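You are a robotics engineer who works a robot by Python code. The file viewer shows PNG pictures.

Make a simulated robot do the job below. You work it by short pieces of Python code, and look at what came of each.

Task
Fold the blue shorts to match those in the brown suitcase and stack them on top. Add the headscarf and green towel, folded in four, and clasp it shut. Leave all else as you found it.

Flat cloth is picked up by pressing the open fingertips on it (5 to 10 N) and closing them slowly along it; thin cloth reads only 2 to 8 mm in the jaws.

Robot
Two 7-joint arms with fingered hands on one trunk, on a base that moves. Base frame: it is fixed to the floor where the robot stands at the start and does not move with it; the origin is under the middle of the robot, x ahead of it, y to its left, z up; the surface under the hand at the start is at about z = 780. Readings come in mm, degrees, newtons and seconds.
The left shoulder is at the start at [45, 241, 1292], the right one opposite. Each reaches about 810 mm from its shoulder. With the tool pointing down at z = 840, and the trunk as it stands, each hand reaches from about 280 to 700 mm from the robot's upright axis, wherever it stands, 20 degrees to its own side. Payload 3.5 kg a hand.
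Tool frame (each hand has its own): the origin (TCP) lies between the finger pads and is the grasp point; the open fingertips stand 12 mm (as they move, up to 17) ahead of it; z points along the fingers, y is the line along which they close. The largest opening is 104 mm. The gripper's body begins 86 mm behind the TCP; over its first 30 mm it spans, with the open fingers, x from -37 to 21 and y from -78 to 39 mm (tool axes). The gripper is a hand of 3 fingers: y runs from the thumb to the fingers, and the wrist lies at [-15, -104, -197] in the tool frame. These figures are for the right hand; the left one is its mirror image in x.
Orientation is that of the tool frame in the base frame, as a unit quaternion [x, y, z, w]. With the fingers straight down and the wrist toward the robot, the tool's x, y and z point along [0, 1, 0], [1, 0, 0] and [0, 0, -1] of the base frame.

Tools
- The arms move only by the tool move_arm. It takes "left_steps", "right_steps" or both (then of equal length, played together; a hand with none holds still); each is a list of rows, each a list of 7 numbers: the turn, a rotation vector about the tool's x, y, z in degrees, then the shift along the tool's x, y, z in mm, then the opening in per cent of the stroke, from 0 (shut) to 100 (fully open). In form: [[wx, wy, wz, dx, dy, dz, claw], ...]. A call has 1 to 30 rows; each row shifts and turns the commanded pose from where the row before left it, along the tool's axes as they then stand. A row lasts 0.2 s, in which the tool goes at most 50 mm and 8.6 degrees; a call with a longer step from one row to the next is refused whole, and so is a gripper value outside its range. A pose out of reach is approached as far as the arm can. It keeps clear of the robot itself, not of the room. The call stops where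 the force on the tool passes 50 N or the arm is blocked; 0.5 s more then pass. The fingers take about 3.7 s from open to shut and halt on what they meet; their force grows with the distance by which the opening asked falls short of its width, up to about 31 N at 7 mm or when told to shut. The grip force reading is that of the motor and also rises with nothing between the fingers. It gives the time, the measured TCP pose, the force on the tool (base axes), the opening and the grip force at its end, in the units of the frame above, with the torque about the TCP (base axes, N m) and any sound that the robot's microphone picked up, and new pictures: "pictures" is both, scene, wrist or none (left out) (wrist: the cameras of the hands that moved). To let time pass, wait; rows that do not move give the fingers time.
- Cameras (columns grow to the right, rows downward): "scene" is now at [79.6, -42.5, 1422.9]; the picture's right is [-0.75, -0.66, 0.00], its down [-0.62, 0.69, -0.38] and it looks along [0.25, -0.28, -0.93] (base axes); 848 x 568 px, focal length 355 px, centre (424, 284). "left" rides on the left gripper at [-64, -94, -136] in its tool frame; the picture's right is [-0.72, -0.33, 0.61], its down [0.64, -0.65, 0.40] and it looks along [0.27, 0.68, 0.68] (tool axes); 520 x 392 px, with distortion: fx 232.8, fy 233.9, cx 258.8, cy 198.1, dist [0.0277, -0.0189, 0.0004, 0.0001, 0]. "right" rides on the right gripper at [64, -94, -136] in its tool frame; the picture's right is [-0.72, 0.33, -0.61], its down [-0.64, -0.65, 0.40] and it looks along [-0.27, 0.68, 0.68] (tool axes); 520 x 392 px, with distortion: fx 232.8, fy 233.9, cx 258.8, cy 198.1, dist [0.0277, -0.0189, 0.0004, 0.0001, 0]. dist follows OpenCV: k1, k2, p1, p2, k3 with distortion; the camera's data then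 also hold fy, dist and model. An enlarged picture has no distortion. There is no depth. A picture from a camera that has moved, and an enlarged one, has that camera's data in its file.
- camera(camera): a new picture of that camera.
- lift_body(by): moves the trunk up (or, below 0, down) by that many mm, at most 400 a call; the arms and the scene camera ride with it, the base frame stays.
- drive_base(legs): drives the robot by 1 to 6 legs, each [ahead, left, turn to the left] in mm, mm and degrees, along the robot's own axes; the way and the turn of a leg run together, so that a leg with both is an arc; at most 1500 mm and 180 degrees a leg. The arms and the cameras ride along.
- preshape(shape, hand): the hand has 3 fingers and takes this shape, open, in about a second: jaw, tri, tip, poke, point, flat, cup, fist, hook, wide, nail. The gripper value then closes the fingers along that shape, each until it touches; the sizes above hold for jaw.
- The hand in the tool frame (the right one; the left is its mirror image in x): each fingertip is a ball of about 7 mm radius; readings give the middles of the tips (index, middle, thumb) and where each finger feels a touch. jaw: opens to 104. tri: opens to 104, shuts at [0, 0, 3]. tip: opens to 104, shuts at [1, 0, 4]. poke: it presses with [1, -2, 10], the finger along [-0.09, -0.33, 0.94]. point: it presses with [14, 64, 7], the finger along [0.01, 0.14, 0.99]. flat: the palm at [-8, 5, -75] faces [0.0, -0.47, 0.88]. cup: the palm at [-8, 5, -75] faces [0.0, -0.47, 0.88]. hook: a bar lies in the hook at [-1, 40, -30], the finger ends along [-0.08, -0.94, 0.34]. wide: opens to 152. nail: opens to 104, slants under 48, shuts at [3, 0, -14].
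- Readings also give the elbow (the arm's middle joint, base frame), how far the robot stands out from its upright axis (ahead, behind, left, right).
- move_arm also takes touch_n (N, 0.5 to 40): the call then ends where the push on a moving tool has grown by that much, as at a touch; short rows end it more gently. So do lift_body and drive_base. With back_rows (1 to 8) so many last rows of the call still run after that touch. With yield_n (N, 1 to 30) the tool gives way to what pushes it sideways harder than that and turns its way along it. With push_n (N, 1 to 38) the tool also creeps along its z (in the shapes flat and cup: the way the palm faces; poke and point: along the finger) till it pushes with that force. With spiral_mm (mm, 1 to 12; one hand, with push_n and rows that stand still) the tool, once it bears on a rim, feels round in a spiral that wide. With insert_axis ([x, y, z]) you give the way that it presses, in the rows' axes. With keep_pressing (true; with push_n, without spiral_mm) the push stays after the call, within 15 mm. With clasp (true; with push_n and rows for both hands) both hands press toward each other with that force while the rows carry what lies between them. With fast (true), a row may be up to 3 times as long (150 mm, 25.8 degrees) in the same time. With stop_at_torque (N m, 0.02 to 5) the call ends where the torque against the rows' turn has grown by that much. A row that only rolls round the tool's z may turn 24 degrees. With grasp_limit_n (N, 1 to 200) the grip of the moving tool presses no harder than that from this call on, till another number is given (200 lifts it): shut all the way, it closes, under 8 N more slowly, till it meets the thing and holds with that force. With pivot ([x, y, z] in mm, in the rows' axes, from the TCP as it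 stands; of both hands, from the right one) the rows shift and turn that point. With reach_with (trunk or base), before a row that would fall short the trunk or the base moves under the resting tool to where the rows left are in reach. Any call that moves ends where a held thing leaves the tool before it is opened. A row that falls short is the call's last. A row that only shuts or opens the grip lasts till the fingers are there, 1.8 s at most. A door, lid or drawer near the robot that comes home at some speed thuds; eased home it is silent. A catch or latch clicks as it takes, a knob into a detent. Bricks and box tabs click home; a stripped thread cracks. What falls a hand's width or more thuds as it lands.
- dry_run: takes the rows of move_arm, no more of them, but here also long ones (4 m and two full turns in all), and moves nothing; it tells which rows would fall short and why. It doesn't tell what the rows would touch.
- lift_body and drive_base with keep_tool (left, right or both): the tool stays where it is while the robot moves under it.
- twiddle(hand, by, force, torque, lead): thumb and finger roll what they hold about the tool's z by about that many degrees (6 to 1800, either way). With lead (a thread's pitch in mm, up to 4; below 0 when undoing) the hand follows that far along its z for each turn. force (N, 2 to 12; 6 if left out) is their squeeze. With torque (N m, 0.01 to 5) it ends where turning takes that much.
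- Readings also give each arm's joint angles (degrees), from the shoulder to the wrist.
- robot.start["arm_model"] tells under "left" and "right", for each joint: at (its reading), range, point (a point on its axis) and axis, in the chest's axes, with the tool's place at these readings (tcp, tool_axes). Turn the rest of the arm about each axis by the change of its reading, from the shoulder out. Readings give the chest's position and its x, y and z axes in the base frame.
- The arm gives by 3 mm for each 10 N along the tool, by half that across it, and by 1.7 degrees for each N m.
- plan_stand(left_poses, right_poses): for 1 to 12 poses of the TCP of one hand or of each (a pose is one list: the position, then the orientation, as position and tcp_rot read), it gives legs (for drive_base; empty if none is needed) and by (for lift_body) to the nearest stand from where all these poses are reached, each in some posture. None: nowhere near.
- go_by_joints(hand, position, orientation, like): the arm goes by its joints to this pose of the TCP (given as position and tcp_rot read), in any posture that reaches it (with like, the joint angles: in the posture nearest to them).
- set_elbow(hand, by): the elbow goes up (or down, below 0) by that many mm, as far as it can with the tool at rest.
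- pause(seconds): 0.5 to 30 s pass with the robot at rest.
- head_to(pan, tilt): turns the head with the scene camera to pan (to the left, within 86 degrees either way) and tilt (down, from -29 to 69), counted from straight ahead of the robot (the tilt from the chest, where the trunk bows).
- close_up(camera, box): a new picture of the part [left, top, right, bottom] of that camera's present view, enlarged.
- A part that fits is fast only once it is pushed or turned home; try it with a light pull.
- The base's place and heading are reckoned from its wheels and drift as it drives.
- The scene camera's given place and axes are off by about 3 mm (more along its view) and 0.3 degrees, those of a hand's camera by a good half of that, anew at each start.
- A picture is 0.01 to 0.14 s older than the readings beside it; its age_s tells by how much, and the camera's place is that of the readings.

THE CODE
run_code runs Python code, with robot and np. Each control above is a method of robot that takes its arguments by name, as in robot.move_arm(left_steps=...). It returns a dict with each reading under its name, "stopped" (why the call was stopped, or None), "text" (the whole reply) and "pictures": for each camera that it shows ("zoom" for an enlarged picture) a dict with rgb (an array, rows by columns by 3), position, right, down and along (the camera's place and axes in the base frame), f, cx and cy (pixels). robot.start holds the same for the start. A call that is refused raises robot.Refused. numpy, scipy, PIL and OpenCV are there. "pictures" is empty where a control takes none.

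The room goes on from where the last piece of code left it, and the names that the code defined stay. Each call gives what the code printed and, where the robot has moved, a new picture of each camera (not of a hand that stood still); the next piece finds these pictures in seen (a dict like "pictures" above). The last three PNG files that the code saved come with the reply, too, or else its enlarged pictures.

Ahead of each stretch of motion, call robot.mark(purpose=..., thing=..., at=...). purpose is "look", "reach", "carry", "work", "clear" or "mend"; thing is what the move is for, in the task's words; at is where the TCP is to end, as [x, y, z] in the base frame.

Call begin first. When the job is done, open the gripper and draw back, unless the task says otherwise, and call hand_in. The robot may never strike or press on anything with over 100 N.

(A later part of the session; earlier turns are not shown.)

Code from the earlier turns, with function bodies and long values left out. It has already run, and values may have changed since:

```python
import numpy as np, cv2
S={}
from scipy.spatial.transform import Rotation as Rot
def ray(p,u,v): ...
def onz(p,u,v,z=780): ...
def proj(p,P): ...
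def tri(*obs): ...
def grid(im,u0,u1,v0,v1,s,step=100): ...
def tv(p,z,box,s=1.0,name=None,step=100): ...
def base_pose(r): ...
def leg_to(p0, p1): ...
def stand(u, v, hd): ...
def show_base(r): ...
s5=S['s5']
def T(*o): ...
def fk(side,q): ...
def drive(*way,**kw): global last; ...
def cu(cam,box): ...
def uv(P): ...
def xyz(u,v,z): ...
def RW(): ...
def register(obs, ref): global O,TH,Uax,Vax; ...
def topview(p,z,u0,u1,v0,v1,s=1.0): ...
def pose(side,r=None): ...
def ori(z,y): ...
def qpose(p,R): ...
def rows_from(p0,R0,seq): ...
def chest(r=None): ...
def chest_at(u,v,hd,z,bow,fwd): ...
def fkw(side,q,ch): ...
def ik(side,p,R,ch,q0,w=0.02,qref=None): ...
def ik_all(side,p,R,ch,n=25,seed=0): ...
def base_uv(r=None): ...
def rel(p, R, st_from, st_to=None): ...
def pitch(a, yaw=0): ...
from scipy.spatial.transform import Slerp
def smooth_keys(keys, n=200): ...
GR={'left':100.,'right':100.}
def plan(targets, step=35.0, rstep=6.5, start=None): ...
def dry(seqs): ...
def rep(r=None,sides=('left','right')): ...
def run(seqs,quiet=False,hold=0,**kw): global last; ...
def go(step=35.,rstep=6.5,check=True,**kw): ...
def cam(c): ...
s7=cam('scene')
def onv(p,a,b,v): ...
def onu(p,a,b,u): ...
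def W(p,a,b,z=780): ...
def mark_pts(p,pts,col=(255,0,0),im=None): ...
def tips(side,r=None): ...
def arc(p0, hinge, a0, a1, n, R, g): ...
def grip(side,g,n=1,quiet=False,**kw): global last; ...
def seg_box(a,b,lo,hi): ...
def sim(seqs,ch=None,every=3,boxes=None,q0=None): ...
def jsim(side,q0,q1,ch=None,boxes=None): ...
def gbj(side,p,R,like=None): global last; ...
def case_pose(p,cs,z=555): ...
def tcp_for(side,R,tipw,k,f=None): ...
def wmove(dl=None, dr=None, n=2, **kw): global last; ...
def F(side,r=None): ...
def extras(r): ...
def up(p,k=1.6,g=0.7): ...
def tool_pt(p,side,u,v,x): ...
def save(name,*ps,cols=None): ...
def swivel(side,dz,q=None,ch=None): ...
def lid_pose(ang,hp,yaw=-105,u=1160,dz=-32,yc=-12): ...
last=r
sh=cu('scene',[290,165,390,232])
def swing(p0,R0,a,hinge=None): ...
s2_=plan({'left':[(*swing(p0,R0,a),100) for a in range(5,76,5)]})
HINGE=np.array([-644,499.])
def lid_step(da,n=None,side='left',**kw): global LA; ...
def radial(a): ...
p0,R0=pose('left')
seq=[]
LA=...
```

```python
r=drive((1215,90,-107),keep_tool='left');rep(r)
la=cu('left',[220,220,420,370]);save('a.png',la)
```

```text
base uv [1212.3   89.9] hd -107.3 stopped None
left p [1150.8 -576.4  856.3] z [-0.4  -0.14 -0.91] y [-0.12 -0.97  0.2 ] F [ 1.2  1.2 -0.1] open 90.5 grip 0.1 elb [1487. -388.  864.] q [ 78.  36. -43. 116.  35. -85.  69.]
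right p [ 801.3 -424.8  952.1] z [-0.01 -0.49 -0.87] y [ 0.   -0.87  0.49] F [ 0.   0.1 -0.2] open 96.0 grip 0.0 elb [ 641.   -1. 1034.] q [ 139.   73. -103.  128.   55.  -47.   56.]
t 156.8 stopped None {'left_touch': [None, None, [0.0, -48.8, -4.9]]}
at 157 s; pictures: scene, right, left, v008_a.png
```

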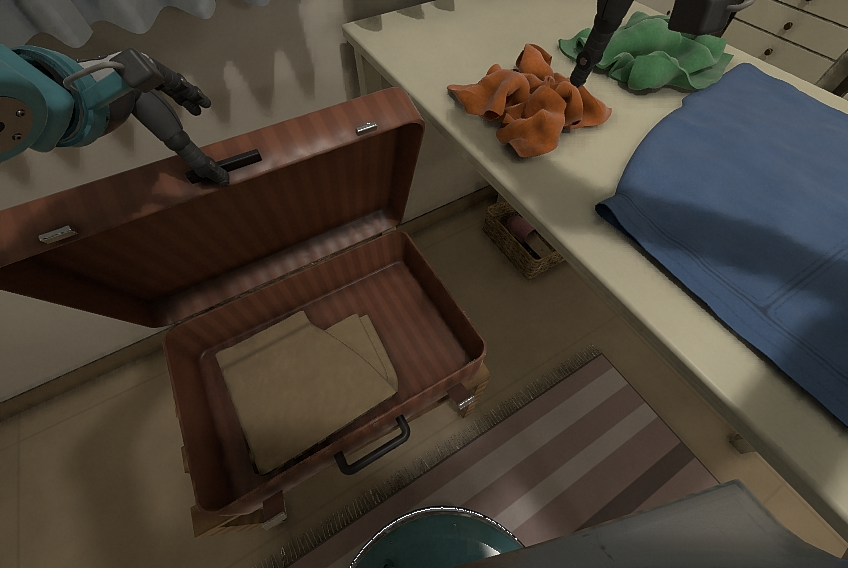

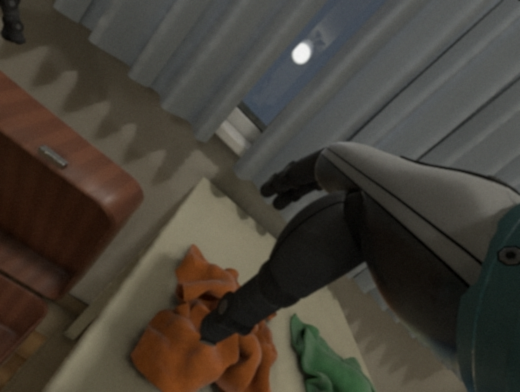

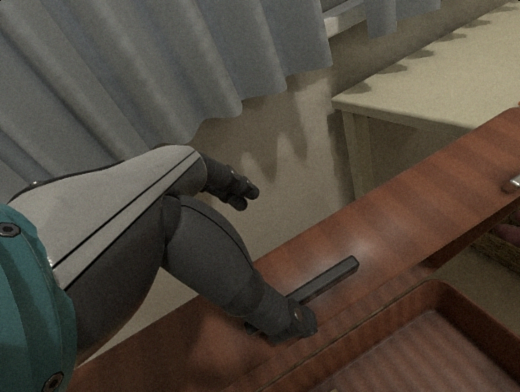

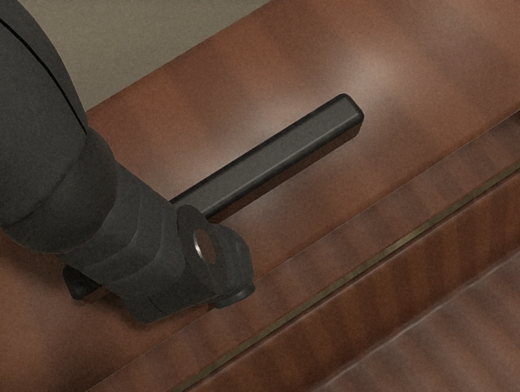

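```python
def lidc(P,a=None):
    a=np.radians(LA if a is None else a);d=np.atleast_2d(P)[:,1:]-HINGE
    return np.stack([d@[np.cos(a),np.sin(a)],d@[-np.sin(a),np.cos(a)]],1)
LA=68.3
print(last['left_fingertips'],lidc(tips('left')))
p0,R0=pose('left');th_=tips('left')[2]
seq=[]
for i in range(6):
    f=(i+1)/6;M=Rot.from_euler('x',8*min(1,2*f),degrees=True).as_matrix()
    p,R=swing(th_+M@(p0-th_),M@R0,14*f);seq.append((p,R,100))
if dry({'left':seq}):
    r=run({'left':seq},hold=3);LA+=14;print(last['left_fingertips'],lidc(tips('left')))
    la=cu('left',[200,150,440,370]);save('a.png',la)
```

```text
[[-6.2, 59.1, 2.7], [10.6, 59.2, 3.4], [-0.6, -55.3, 1.3]] [[346.8 126.3]
 [339.2 126.9]
 [365.7  15. ]]
DRY: every row is in reach
left p [1150.4 -663.7  854.4] z [-0.4   0.21 -0.89] y [-0.12 -0.98 -0.18] F [ 0.6  1.3 -1.1] open 91.1 grip 0.2 elb [1421. -418.  915.] q [ 92.  24. -40.  72.  54. -86.  50.]
t 161.2 stopped None {'left_mean force': [1.0, 0.99, -1.22], 'left_touch': [None, None, [0.0, -47.5, -5.0]], 'right_mean force': [-0.59, -0.42, -0.36], "left joints allow a turn about the tool's z of": [70.0, -60.0]}
[[-6.2, 59.1, 2.7], [10.6, 59.2, 3.4], [-0.6, -55.3, 1.3]] [[331.6 122.1]
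 [323.9 121.7]
 [365.8  14.6]]
at 162 s; pictures: scene, left, v009_a.png
```

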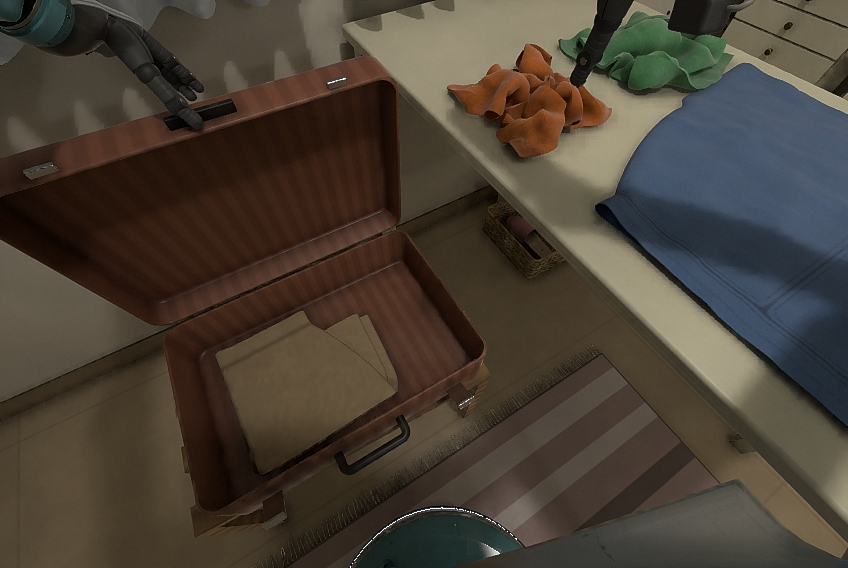

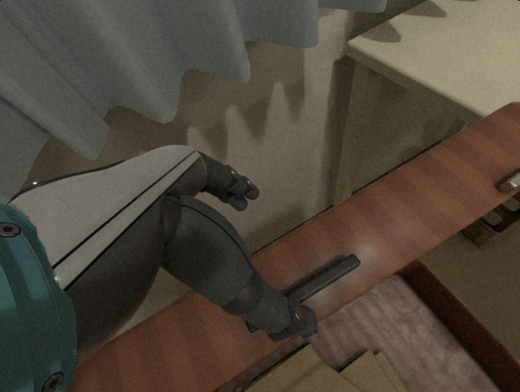

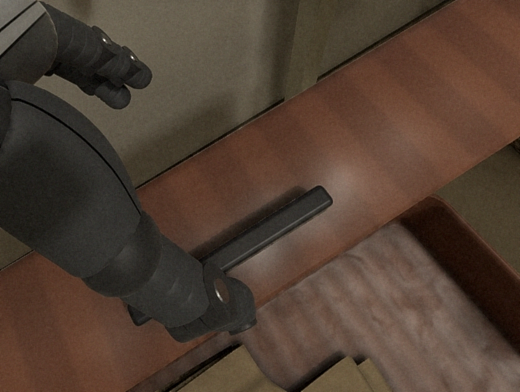

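```python
def lid_seq(da,dh,n):
    p0,R0=pose('left');th_=tips('left')[2];seq=[]
    for i in range(n):
        f=(i+1)/n;M=Rot.from_euler('x',(dh-da)*f,degrees=True).as_matrix()
        p,R=swing(th_+M@(p0-th_),M@R0,da*f);seq.append((p,R,100))
    return seq
seq=lid_seq(11,4,6);sim({'left':seq},every=0)
if dry({'left':seq}):
    r=run({'left':seq},hold=2,touch_n=5);LA+=11;print(last['left_fingertips'],lidc(tips('left')))
    la=cu('left',[200,150,440,370]);save('a.png',la)
```

```text
left min clear 447 max err 0.5 min margin 10 q end [112.   6. -40.  12.  56. -72.  22.] elbow [1326. -417. 1014.]
DRY: every row is in reach
left p [1150.6 -715.4  853.1] z [-0.4   0.27 -0.88] y [-0.12 -0.96 -0.24] F [1.4 5.6 1.3] open 96.3 grip 0.1 elb [1370. -425.  963.] q [102.  15. -40.  40.  55. -80.  34.]
t 166.7 stopped stopped in row 6 (left hand): the force on the tool changed by as much as was asked; the commanded pose now lies on the row's line, as far along as the tool got {'left_touch': [None, None, [0.9, -56.2, -1.6]], "left joints allow a turn about the tool's z of": [30.0, -20.0], 'stopped in row 6 (left hand)': "the force on the tool changed by as much as was asked; the commanded pose now lies on the row's line, as far along as the tool got"}
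[[-6.2, 59.1, 2.7], [10.6, 59.2, 3.4], [-0.7, -62.7, 0.4]] [[347.2 107.8]
 [339.5 108.4]
 [368.8 -10.4]]
at 167 s; pictures: scene, left, v010_a.png
```

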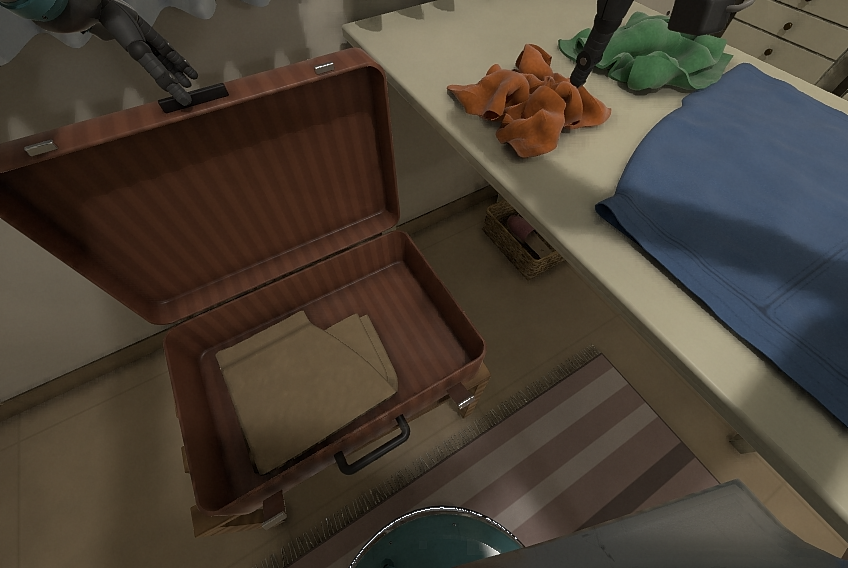

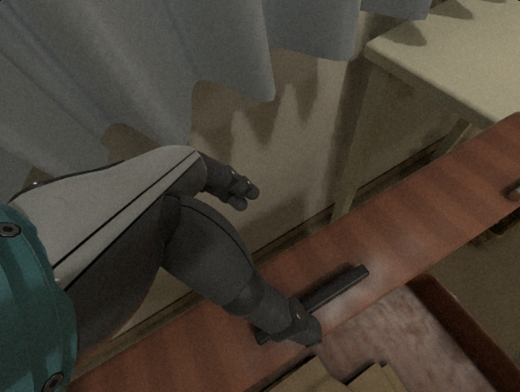

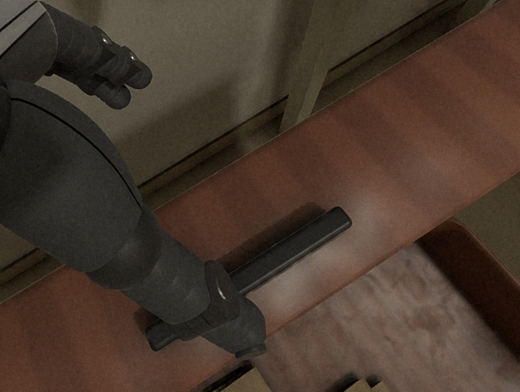

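```python
robot.mark(purpose="clear",thing="lid of the brown suitcase",at=list(xyz(1300,-450,960)))
sA=cam('scene')
r=wmove([0,26,1],None,n=5);r=robot.move_arm(left_steps=[[0,0,0,0,0,0,100]]*5);last=r;rep(r,('left',));print(tips('left'))
zz=cu('scene',[190,290,420,490]);save('a.png',zz)
```

```text
left p [1150.9 -690.8  853.8] z [-0.4   0.27 -0.88] y [-0.12 -0.96 -0.24] F [ 0.8  0.2 -0.9] open 96.0 grip 0.0 elb [1394. -424.  938.] q [ 97.  19. -40.  55.  55. -84.  42.]
t 170.0 stopped None {'left_mean force': [0.88, -0.01, -0.85], 'right_mean force': [-0.46, -0.56, -1.38], "left joints allow a turn about the tool's z of": [50.0, -40.0]}
[[1136.9 -747.   840.1]
 [1151.8 -747.1  832.4]
 [1158.4 -632.8  866.8]]
at 170 s; pictures: scene, left, v011_a.png
```

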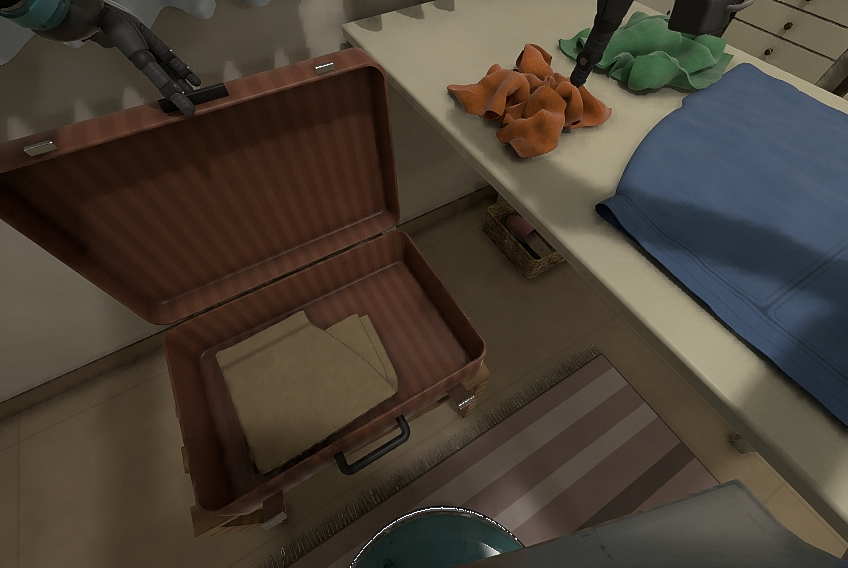

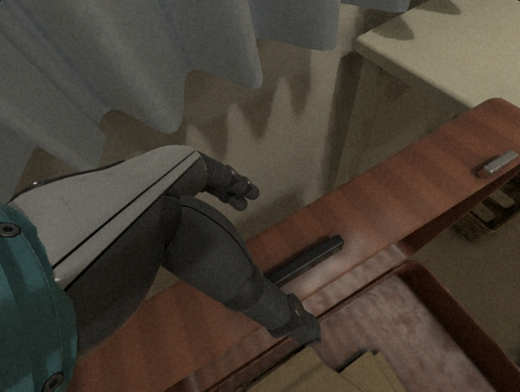

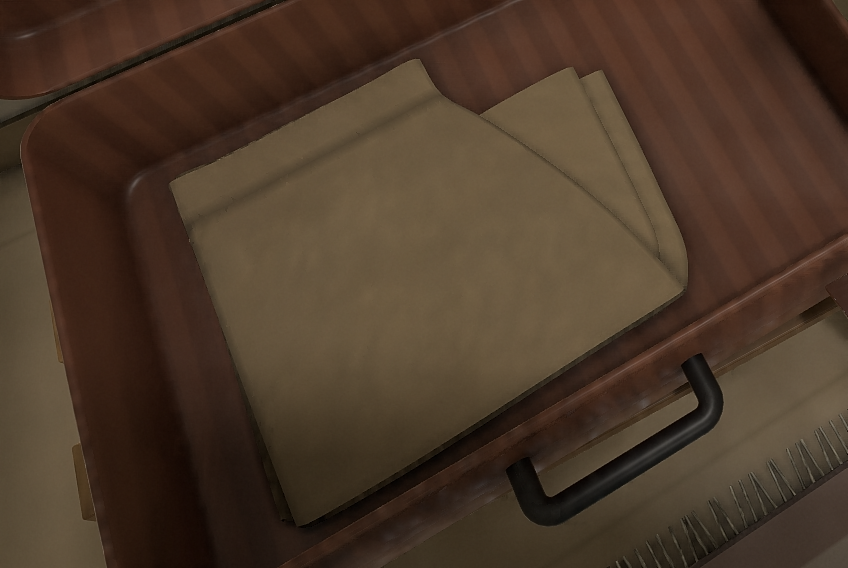

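```python
S['case']=zz;sA=cam('scene');S['caseA']=sA
z1=cu('scene',[285,300,410,405]);z2=cu('scene',[205,335,305,485]);z3=cu('left',[230,310,410,392])
save('a.png',up(z1,1.0),up(z2,1.0));
save('b.png',up(tv(zz,410,(1000,1420,-680,-260),2.0,step=50),1.0),up(z3,1.5))
```

```text
at 173 s; pictures: v012_a.png, v013_b.png
```

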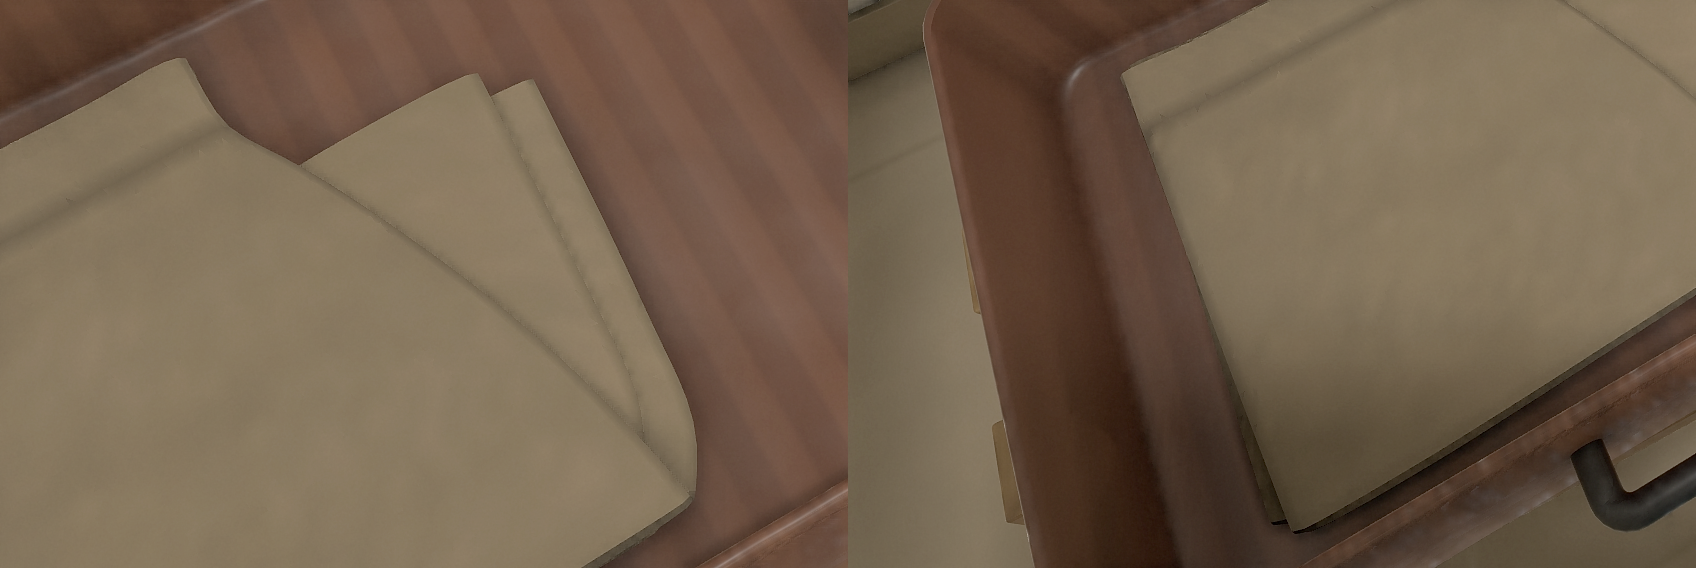

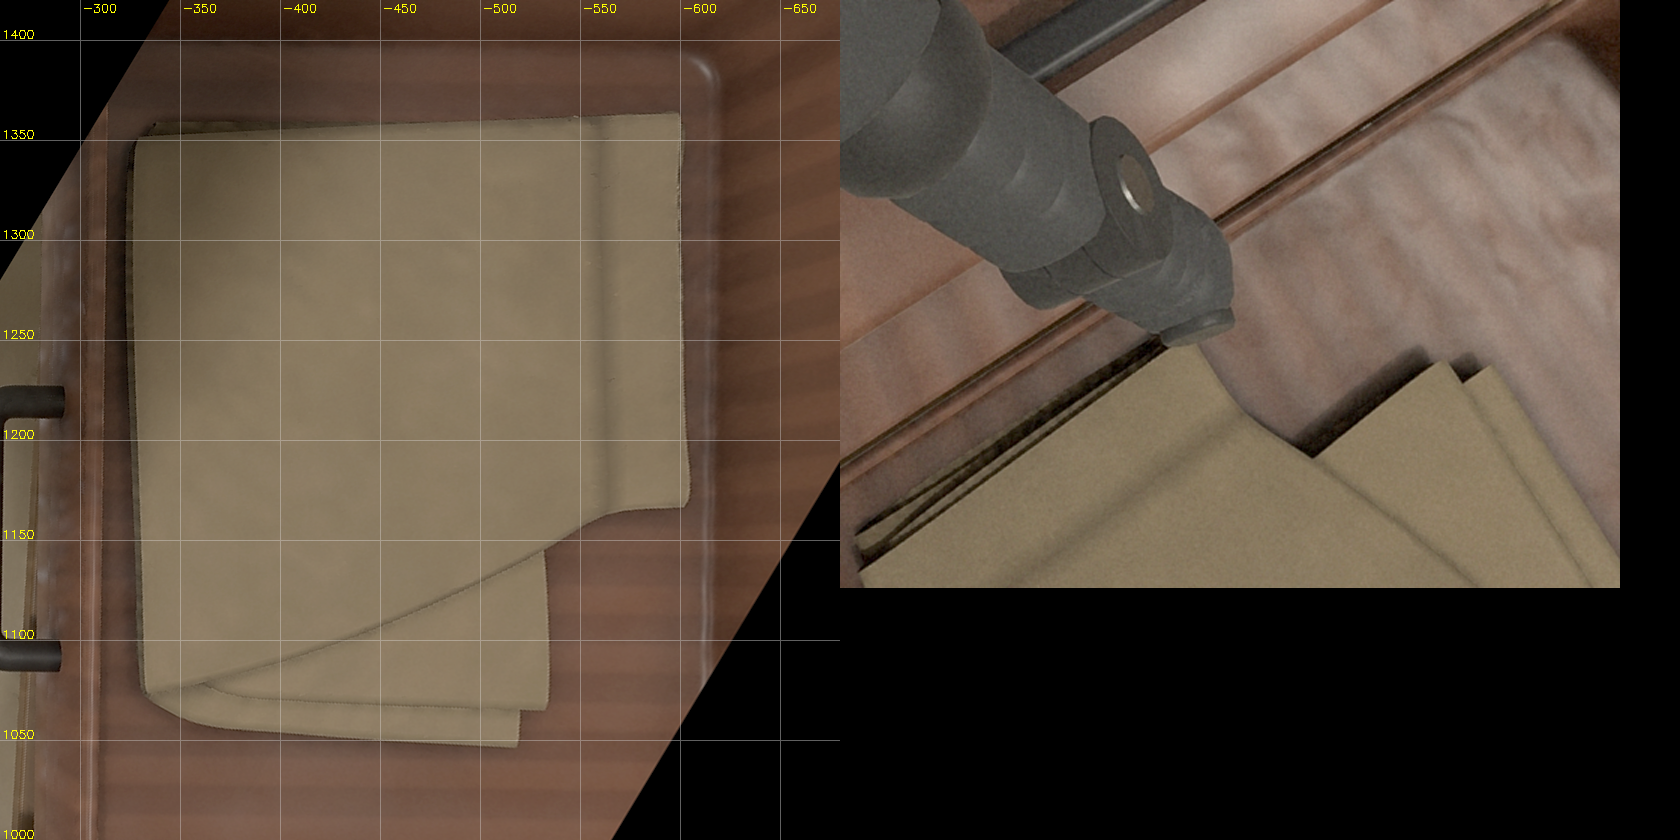

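```python
def z3p(a,b): return (z3,(a-840)/1.5,b/1.5)
print('hem1',T((z1,475,73),z3p(1441,360)),'hem2',T((z1,531,80),z3p(1488,366)),'waist neck',T((z1,225,125),z3p(1243,412)))
print('waist L',T((z2,1122-848,73),z3p(859,572)))
for n,(p,a,b) in {'waist R':(z1,182,58),'spine R':(z1,695,492),'spine L':(z2,1293-848,528),'waist L':(z2,1122-848,73)}.items(): print(n,W(p,a,b,425))
print('rim',[W(sA,*a,499).round(0) for a in[(165,338),(402,232),(486,350),(205,512)]])
Rdn=lambda yaw: pitch(90,yaw)
for st in[(540,470,-82),(540,450,-80),(560,500,-80)]:
    a=robot.plan_stand(left_poses=[qpose(*rel([765,-285,790],Rdn(-90),st))],right_poses=[qpose(*rel([320,-400,790],Rdn(-90),st))]);print(st,a['text'].replace('\n',' '))
print(last['trunk travel left (down, up)'])
```

```text
hem1 (array([1065.4, -531.1,  412.1]), [0.6, 0.6]) hem2 (array([1047.1, -518.2,  408.1]), [0.0, 0.0]) waist neck (array([1161.4, -559.4,  417.1]), [2.2, 2.2])
waist L (array([1357.2, -593.8,  417.2]), [3.3, 3.3])
waist R [1166.9 -592.2  425. ]
spine R [1072.2 -329.   425. ]
spine L [1345.8 -325.9  425. ]
waist L [1358.1 -589.4  425. ]
rim [array([1407., -624.,  499.]), array([ 895., -619.,  499.]), array([ 901., -290.,  499.]), array([1408., -301.,  499.])]
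(540, 470, -82) legs: [[150.0, -75.0, 0.0]] by: 0.0
(540, 450, -80) legs: [[75.0, -75.0, 0.0]] by: 0.0
(560, 500, -80) legs: [[150.0, -75.0, 0.0]] by: 0.0
[-87.0, 667.0]
at 175 s; pictures: scene
```

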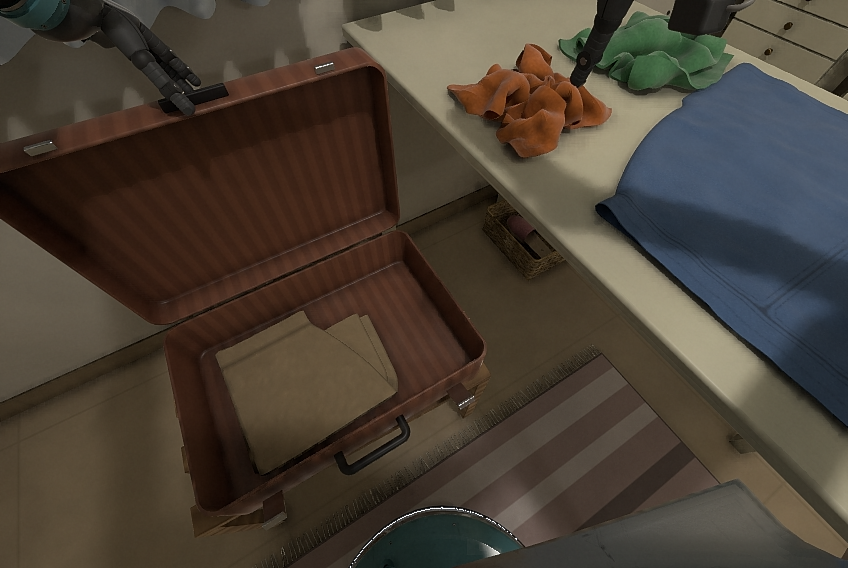

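```python
b=base_uv()
def rob(P): return rel(P,np.eye(3),b,(0,0,0))[0]
for z_ in(0,200,400,600):
    print(z_,[rob(W(sA,a,c,z_))[:2].round(0) for a,c in[(230,566),(350,566),(390,520),(445,507),(500,522),(525,548),(620,520),(735,482),(800,530)]])
print('cam',rob(uv(sA['position'])))
print('leg foot',[W(s7,a,c,0) for a,c in[(556,497),(556,520)]], W(s5,553,350,0))
zz2=cu('scene',[300,470,620,568]);save('a.png',up(zz2,1.0))
```

```text
0 [array([236., 487.]), array([165., 196.]), array([235.,  81.]), array([228., -68.]), array([ 161., -199.]), array([  94., -242.]), array([  90., -508.]), array([  92., -863.]), array([ -42., -952.])]
200 [array([238., 398.]), array([179., 159.]), array([237.,  64.]), array([231., -58.]), array([ 176., -166.]), array([ 121., -202.]), array([ 117., -420.]), array([ 120., -712.]), array([   9., -785.])]
400 [array([239., 309.]), array([193., 121.]), array([238.,  47.]), array([234., -49.]), array([ 191., -134.]), array([ 148., -161.]), array([ 145., -333.]), array([ 147., -561.]), array([  60., -619.])]
600 [array([241., 219.]), array([207.,  84.]), array([240.,  30.]), array([237., -39.]), array([ 206., -101.]), array([ 175., -120.]), array([ 173., -245.]), array([ 174., -410.]), array([ 111., -452.])]
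cam [ 245.   -14.1 1124.6]
leg foot [array([805.1, 169.6,   0. ]), array([840.5, 209.2,   0. ])] [804.7 201.4   0. ]
at 177 s; pictures: v014_a.png
```

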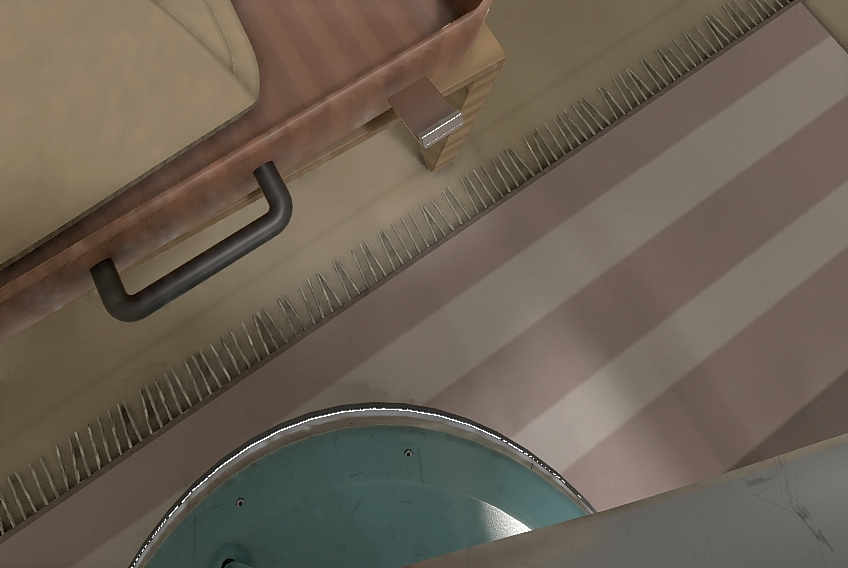

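```python
def RB(x,y,z,R=None,st=None):  # robot-frame pose -> room frame at present stand
    return rel([x,y,z],pitch(90,0) if R is None else R,(0,0,0),st)
p0,R0=pose('left');pr_,Rr_=pose('right')
Lr=RB(620,230,940,pitch(85,-8));Rr=RB(620,-240,940,pitch(85,-8))
seqs=plan({'left':[(p0+[0,12,75],R0,100),(p0+[40,90,90],Slerp([0,1],Rot.from_matrix([R0,Lr[1]]))(0.5).as_matrix(),100),(*Lr,100)],
           'right':[(None,),((pr_+Rr[0])/2,Slerp([0,1],Rot.from_matrix([Rr_,Rr[1]]))(0.5).as_matrix(),100),(*Rr,100)]},step=35)
sim(seqs,every=0)
if dry(seqs):
    r=run(seqs)
    if min(uv(r['left_elbow'])[2],uv(r['right_elbow'])[2])>875:
        robot.mark(purpose="reach",thing="blue shorts",at=list(xyz(320,-300,900)))
        r=drive((1215,400,-100),(950,540,-92),(550,500,-83))
        r=robot.head_to(pan=-5,tilt=28);last=r
```

```text
left min clear 466 max err 0.0 min margin 13 q end [  95.   42.  -39.  110.   58. -102.   38.] elbow [1512. -403.  941.]
right min clear 219 max err 0.0 min margin 16 q end [ 143.   52. -103.  111.   74.  -78.   69.] elbow [ 676.  -89. 1092.]
DRY: every row is in reach
left p [1247.4 -569.7  940.3] z [-0.04 -0.08 -1.  ] y [-0.42 -0.9   0.09] F [ 0.5  0.  -0.1] open 96.0 grip 0.1 elb [1512. -403.  942.] q [  95.   42.  -39.  110.   58. -102.   39.]
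right p [ 798.7 -430.9  940.5] z [-0.04 -0.08 -1.  ] y [-0.43 -0.9   0.09] F [ 0.  -0.8 -0.2] open 96.0 grip 0.1 elb [ 676.  -88. 1093.] q [ 144.   52. -103.  111.   74.  -78.   69.]
t 181.5 stopped None {"left joints allow a turn about the tool's z of": [120.0, -150.0], "right joints allow a turn about the tool's z of": [130.0, -140.0]}
base uv [548.1 492.5] hd -82.6 stopped None
at 189 s; pictures: scene, right, left
```

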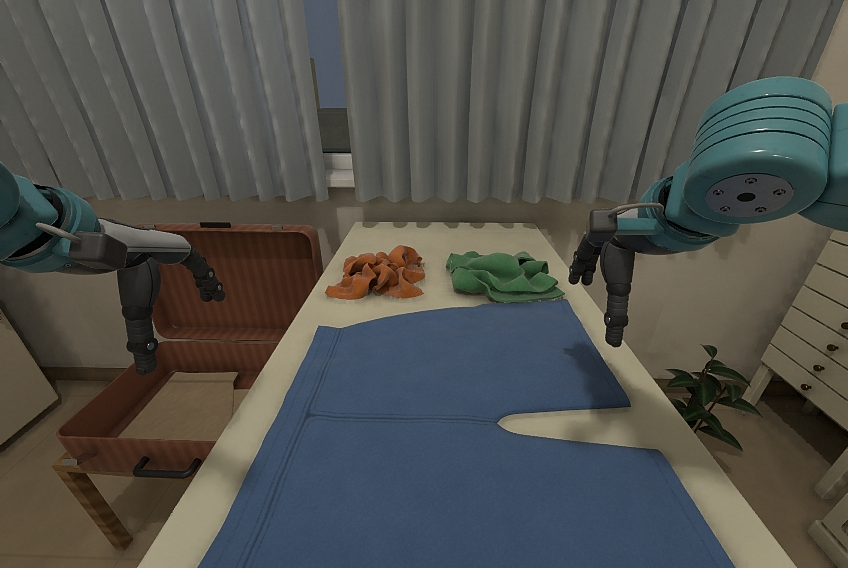

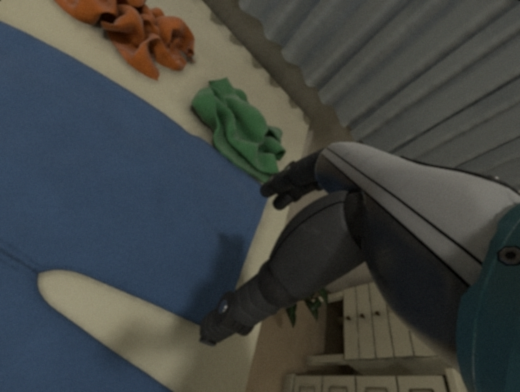

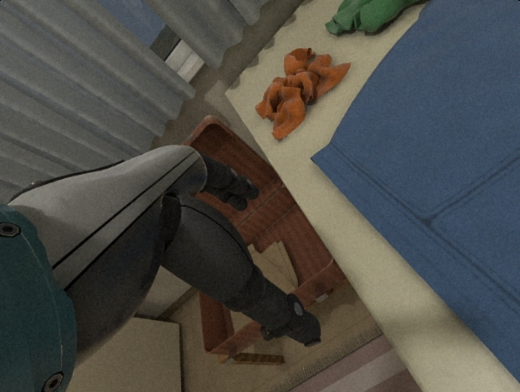

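```python
sP=seen['scene']
robot.mark(purpose="look",thing="blue shorts",at=last['right_position'])
r=robot.head_to(pan=-5,tilt=41);last=r;sQ=r['pictures']['scene']
print([W(sP,*a).round(0) for a in[(356,222),(535,223),(138,567),(797,567)]])
save('a.png',tv(sQ,780,(150,920,-750,300),1.0))
```

```text
[array([ 847., -950.,  780.]), array([ 231., -961.,  780.]), array([843.,  67., 780.]), array([230.,  46., 780.])]
at 191 s; pictures: scene, v015_a.png
```

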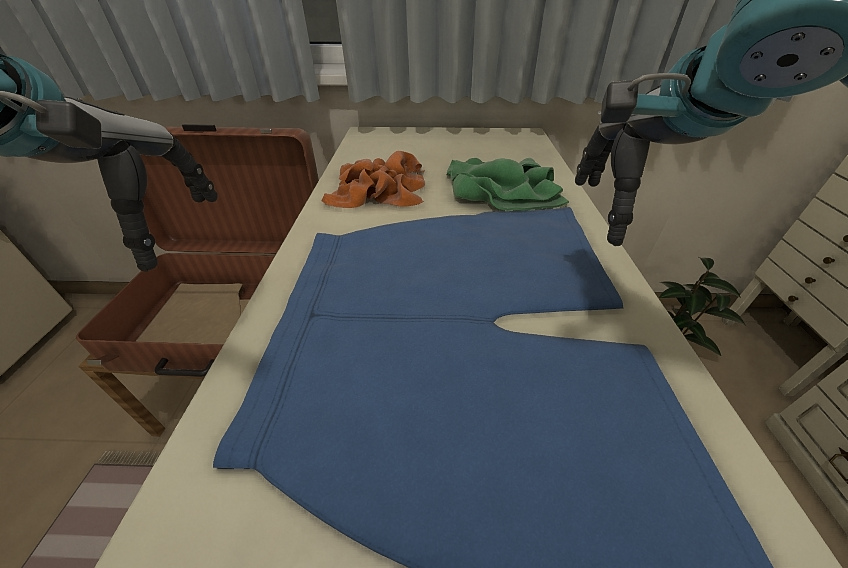

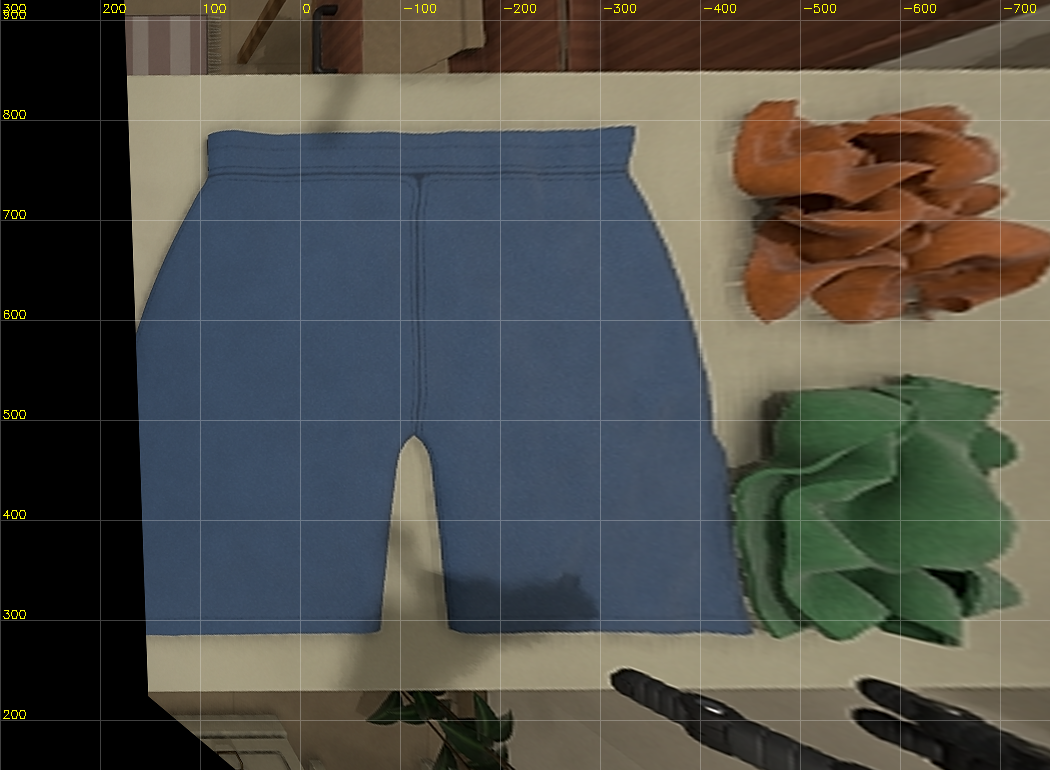

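```python
robot.mark(purpose="reach",thing="blue shorts",at=list(xyz(315,-410,830)))
r=drive((556,440,-82));rep(r)
za=cu('scene',[270,200,390,280]);zb=cu('left',[250,110,390,215]);zc=cu('scene',[500,180,620,260]);zd=cu('right',[180,110,320,215])
save('a.png',up(za,1.0),up(zb,1.0));save('b.png',up(zc,1.0),up(zd,1.0))
```

```text
base uv [551.9 457.4] hd -82.6 stopped stopped in leg 1: the robot was blocked (the scanner: something stands in the base's way); the commanded pose is now the measured one
left p [ 854.4 -125.4  939.7] z [-0.   -0.08 -1.  ] y [-0.01 -1.    0.08] F [ 0.1  0.  -0.1] open 96.0 grip 0.2 elb [1026.  137.  942.] q [  95.   42.  -39.  110.   58. -102.   39.]
right p [ 388.9 -183.9  940. ] z [-0.   -0.09 -1.  ] y [-0.02 -1.    0.09] F [ 0.4 -0.7  0.1] open 96.0 grip 0.0 elb [ 135.   77. 1092.] q [ 143.   52. -103.  112.   74.  -78.   69.]
t 194.2 stopped stopped in leg 1: the robot was blocked (the scanner: something stands in the base's way); the commanded pose is now the measured one {'stops so far': 1, 'stopped in leg 1': "the robot was blocked (the scanner: something stands in the base's way); the commanded pose is now the measured one"}
at 195 s; pictures: scene, right, left, v016_a.png, v017_b.png
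```

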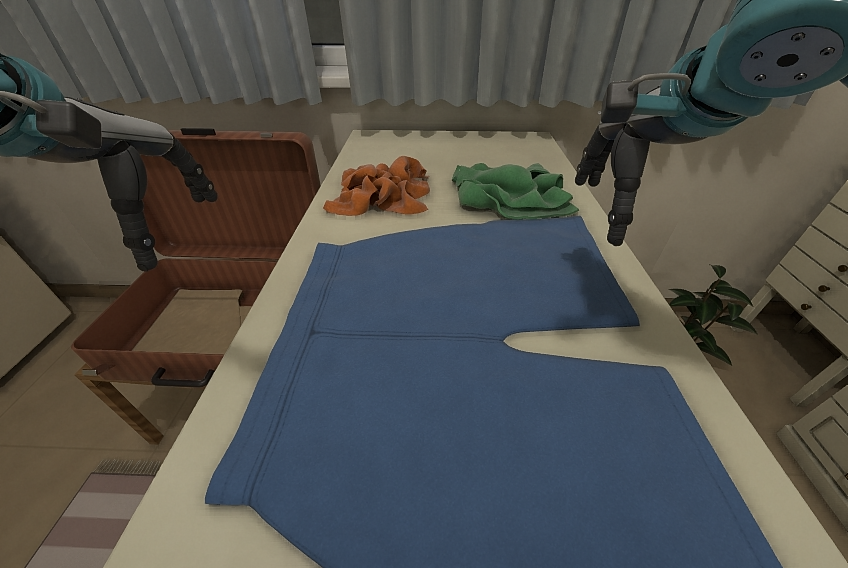

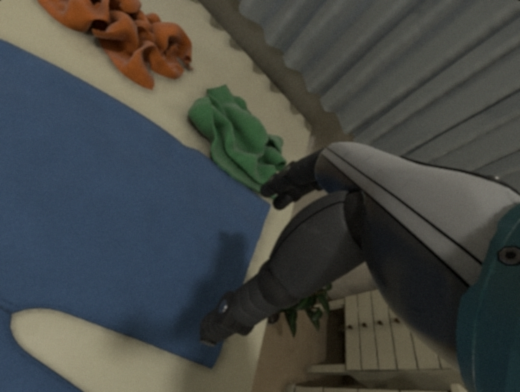

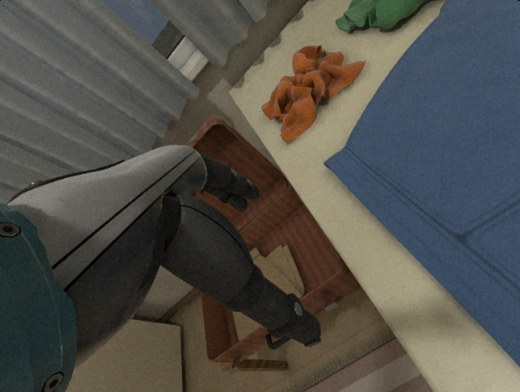

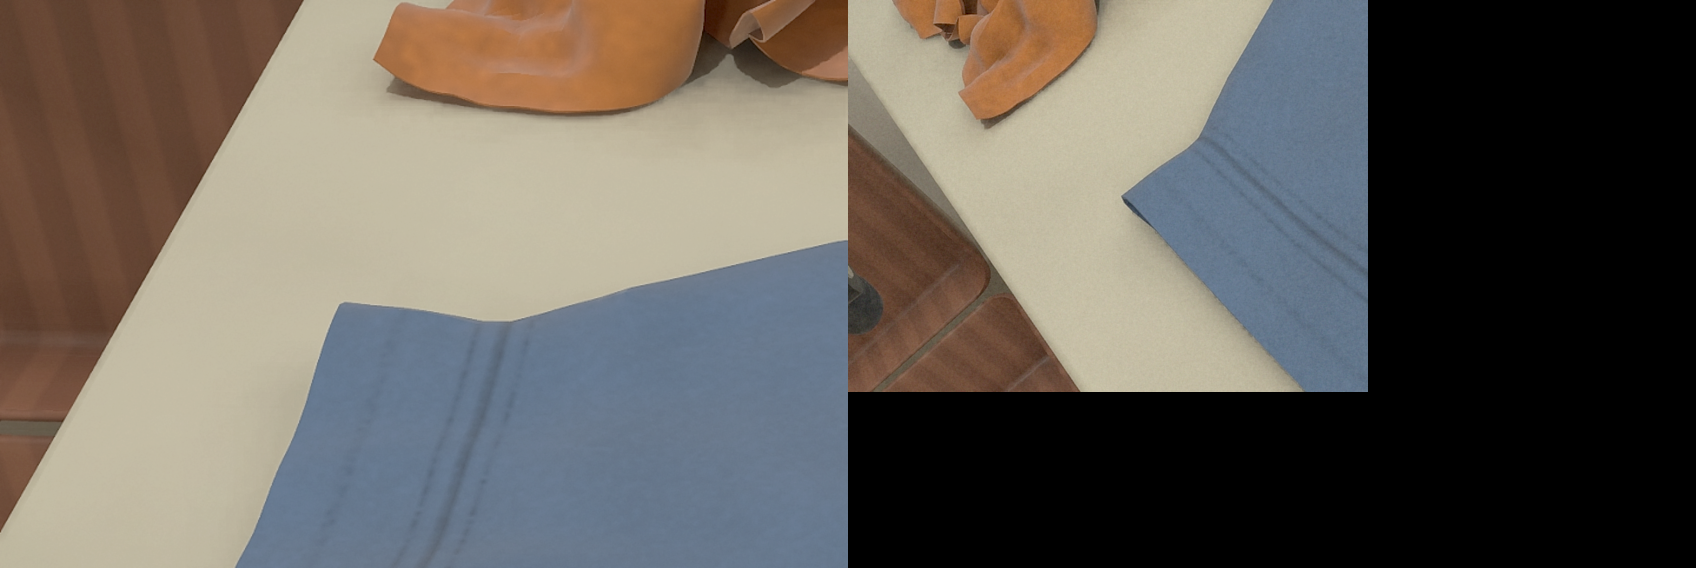

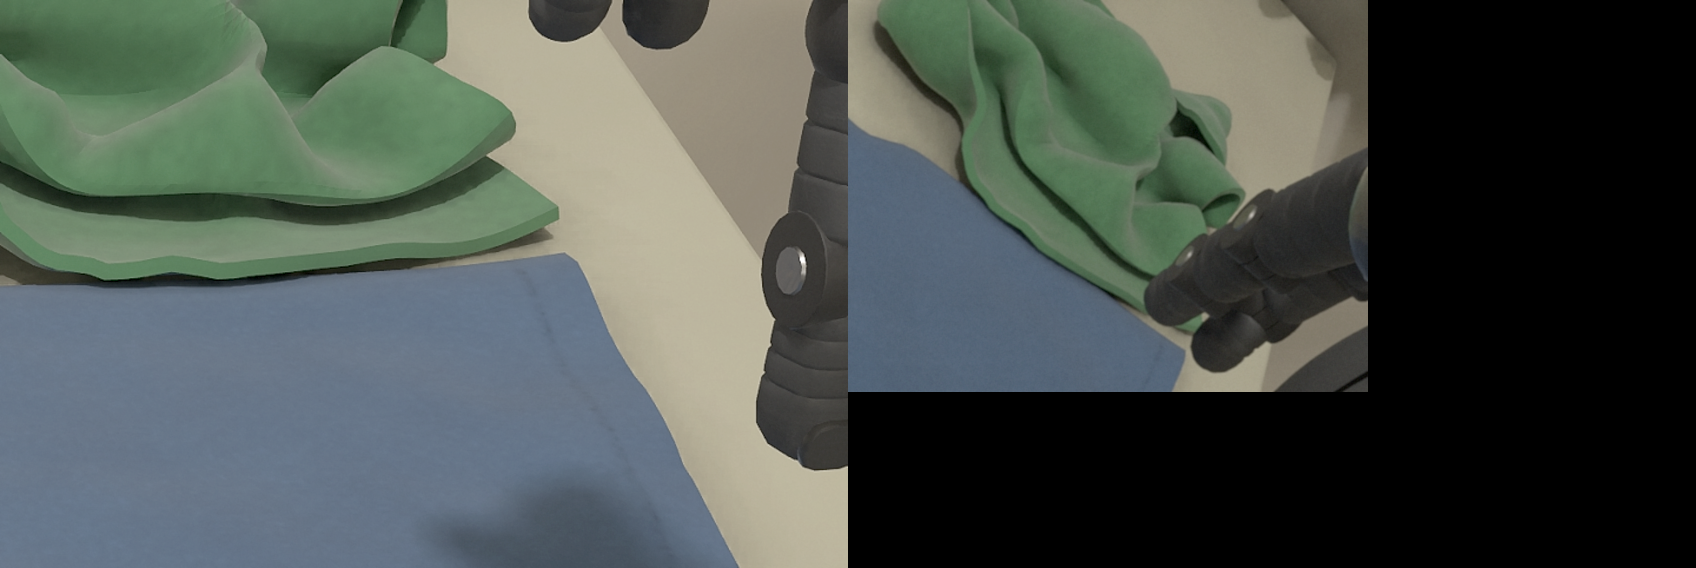

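```python
print('waist corner',T((za,342,303),(zb,1122-848,197)),'neck',T((za,503,322),(zb,1199-848,138)))
print('hem corner',T((zc,572,256),(zd,1185-848,351)))
print('towel',[W(zc,*a,786).round(0) for a in[(559,214),(470,246),(385,262),(220,272)]],'edge',[W(zc,*a,788).round(0) for a in[(470,263),(385,271),(220,282)]])
sR=seen['scene'];print([W(sR,*a,788).round(0) for a in[(205,503),(505,341),(639,326),(666,367),(313,333)]])
def chest_for(st,ch=None,b=None):
    c,Rc=ch or chest();return rel(c,Rc,base_uv() if b is None else b,st)
for hd in(-82,-79,-76):
  for pt in(90,86):
    ch=chest_for((552,458,hd));o=[]
    for s,P in(('left',[768,-293,792]),('right',[314,-408,790])):
        q,e=ik(s,np.array(P,float),pitch(pt,-90),ch,last[s+'_joint angles']);o.append((s,round(e,1),q.round(0)))
    print(hd,pt,o)
```

```text
waist corner (array([ 778.1, -295. ,  803.8]), [1.2, 1.2]) neck (array([ 740.1, -296.7,  798.4]), [1.0, 1.0])
hem corner (array([ 308.3, -396.6,  809. ]), [0.5, 0.5])
towel [array([ 286., -461.,  786.]), array([ 317., -441.,  786.]), array([ 343., -431.,  786.]), array([ 391., -424.,  786.])] edge [array([ 321., -428.,  788.]), array([ 346., -423.,  788.]), array([ 393., -415.,  788.])]
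[array([780.,  95., 788.]), array([ 484., -106.,  788.]), array([ 298., -139.,  788.]), array([293., -72., 788.]), array([ 738., -109.,  788.])]
-82 90 [('left', 0.0, array([ 95.,  12., -54.,  58.,  41., -74.,  28.])), ('right', 1.3, array([111.,  17., -90.,  13.,  88., -53.,   4.]))]
-82 86 [('left', 0.0, array([ 93.,  14., -55.,  64.,  39., -72.,  31.])), ('right', 0.1, array([112.,  28., -97.,  34.,  84., -48.,  20.]))]
-79 90 [('left', 0.0, array([ 97.,   5., -55.,  50.,  42., -72.,  26.])), ('right', 0.1, array([112.,  30., -96.,  31.,  86., -53.,  15.]))]
-79 86 [('left', 0.0, array([ 95.,   8., -56.,  58.,  39., -70.,  29.])), ('right', 0.0, array([ 114.,   36., -100.,   43.,   82.,  -47.,   24.]))]
-76 90 [('left', 0.0, array([100.,  -2., -56.,  41.,  42., -68.,  22.])), ('right', 0.1, array([114.,  39., -99.,  40.,  85., -52.,  20.]))]
-76 86 [('left', 0.0, array([ 97.,   2., -57.,  50.,  39., -67.,  27.])), ('right', 0.0, array([ 115.,   43., -102.,   50.,   81.,  -47.,   27.]))]
at 195 s; pictures: none, as the robot has not moved
```

```python
Rg=pitch(87,-90)
GL=np.array([768,-279,835.]);GRt=np.array([312,-395,835.])
seqs=plan({'left':[(GL+[15,30,50],Rg,55),(GL,Rg,46)],'right':[(GRt+[15,40,50],Rg,55),(GRt,Rg,46)]},step=25)
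sim(seqs,every=0)
if dry(seqs):
    r=run(seqs,hold=3);print(tips('left'),tips('right'),r['left_fingertips'])
za=cu('scene',[280,195,400,275]);zb=cu('left',[200,170,380,305]);zc=cu('scene',[510,170,630,250]);zd=cu('right',[140,170,320,305])
save('a.png',up(za,1.0),up(zb,1.0));save('b.png',up(zc,1.0),up(zd,1.0))
```

```text
left min clear 161 max err 0.0 min margin 14 q end [ 96.  17. -53.  69.  41. -80.  32.] elbow [910.  64. 927.]
right min clear 204 max err 0.0 min margin 28 q end [ 119.   30. -101.   40.   86.  -53.   22.] elbow [ 242.   -6. 1018.]
DRY: every row is in reach
left p [ 767.9 -278.9  834.3] z [-0.   -0.05 -1.  ] y [-0.   -1.    0.05] F [0.  0.1 0.3] open 48.1 grip 0.0 elb [909.  65. 924.] q [ 95.  16. -52.  69.  40. -80.  31.]
right p [ 311.9 -395.1  834.9] z [ 0.   -0.05 -1.  ] y [ 0.   -1.    0.05] F [ 0.2 -0.8  0. ] open 47.0 grip 0.1 elb [ 243.   -7. 1016.] q [118.  30. -98.  40.  84. -54.  21.]
t 200.2 stopped None {'left_mean force': [0.06, 0.26, 0.02], 'right_mean force': [-0.22, -0.58, 0.04], "left joints allow a turn about the tool's z of": [60.0, -70.0], "right joints allow a turn about the tool's z of": [40.0, -20.0], 'stops so far': 1}
[[ 762.7 -310.3  832.1]
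 [ 778.3 -310.2  831.5]
 [ 767.9 -246.3  828.8]] [[ 318.2 -425.   832.3]
 [ 301.  -426.2  832.2]
 [ 312.2 -363.5  830.2]] [[-5.1, 31.2, 3.9], [10.5, 31.0, 4.5], [-0.1, -32.9, 3.7]]
at 200 s; pictures: scene, right, left, v018_a.png, v019_b.png
```

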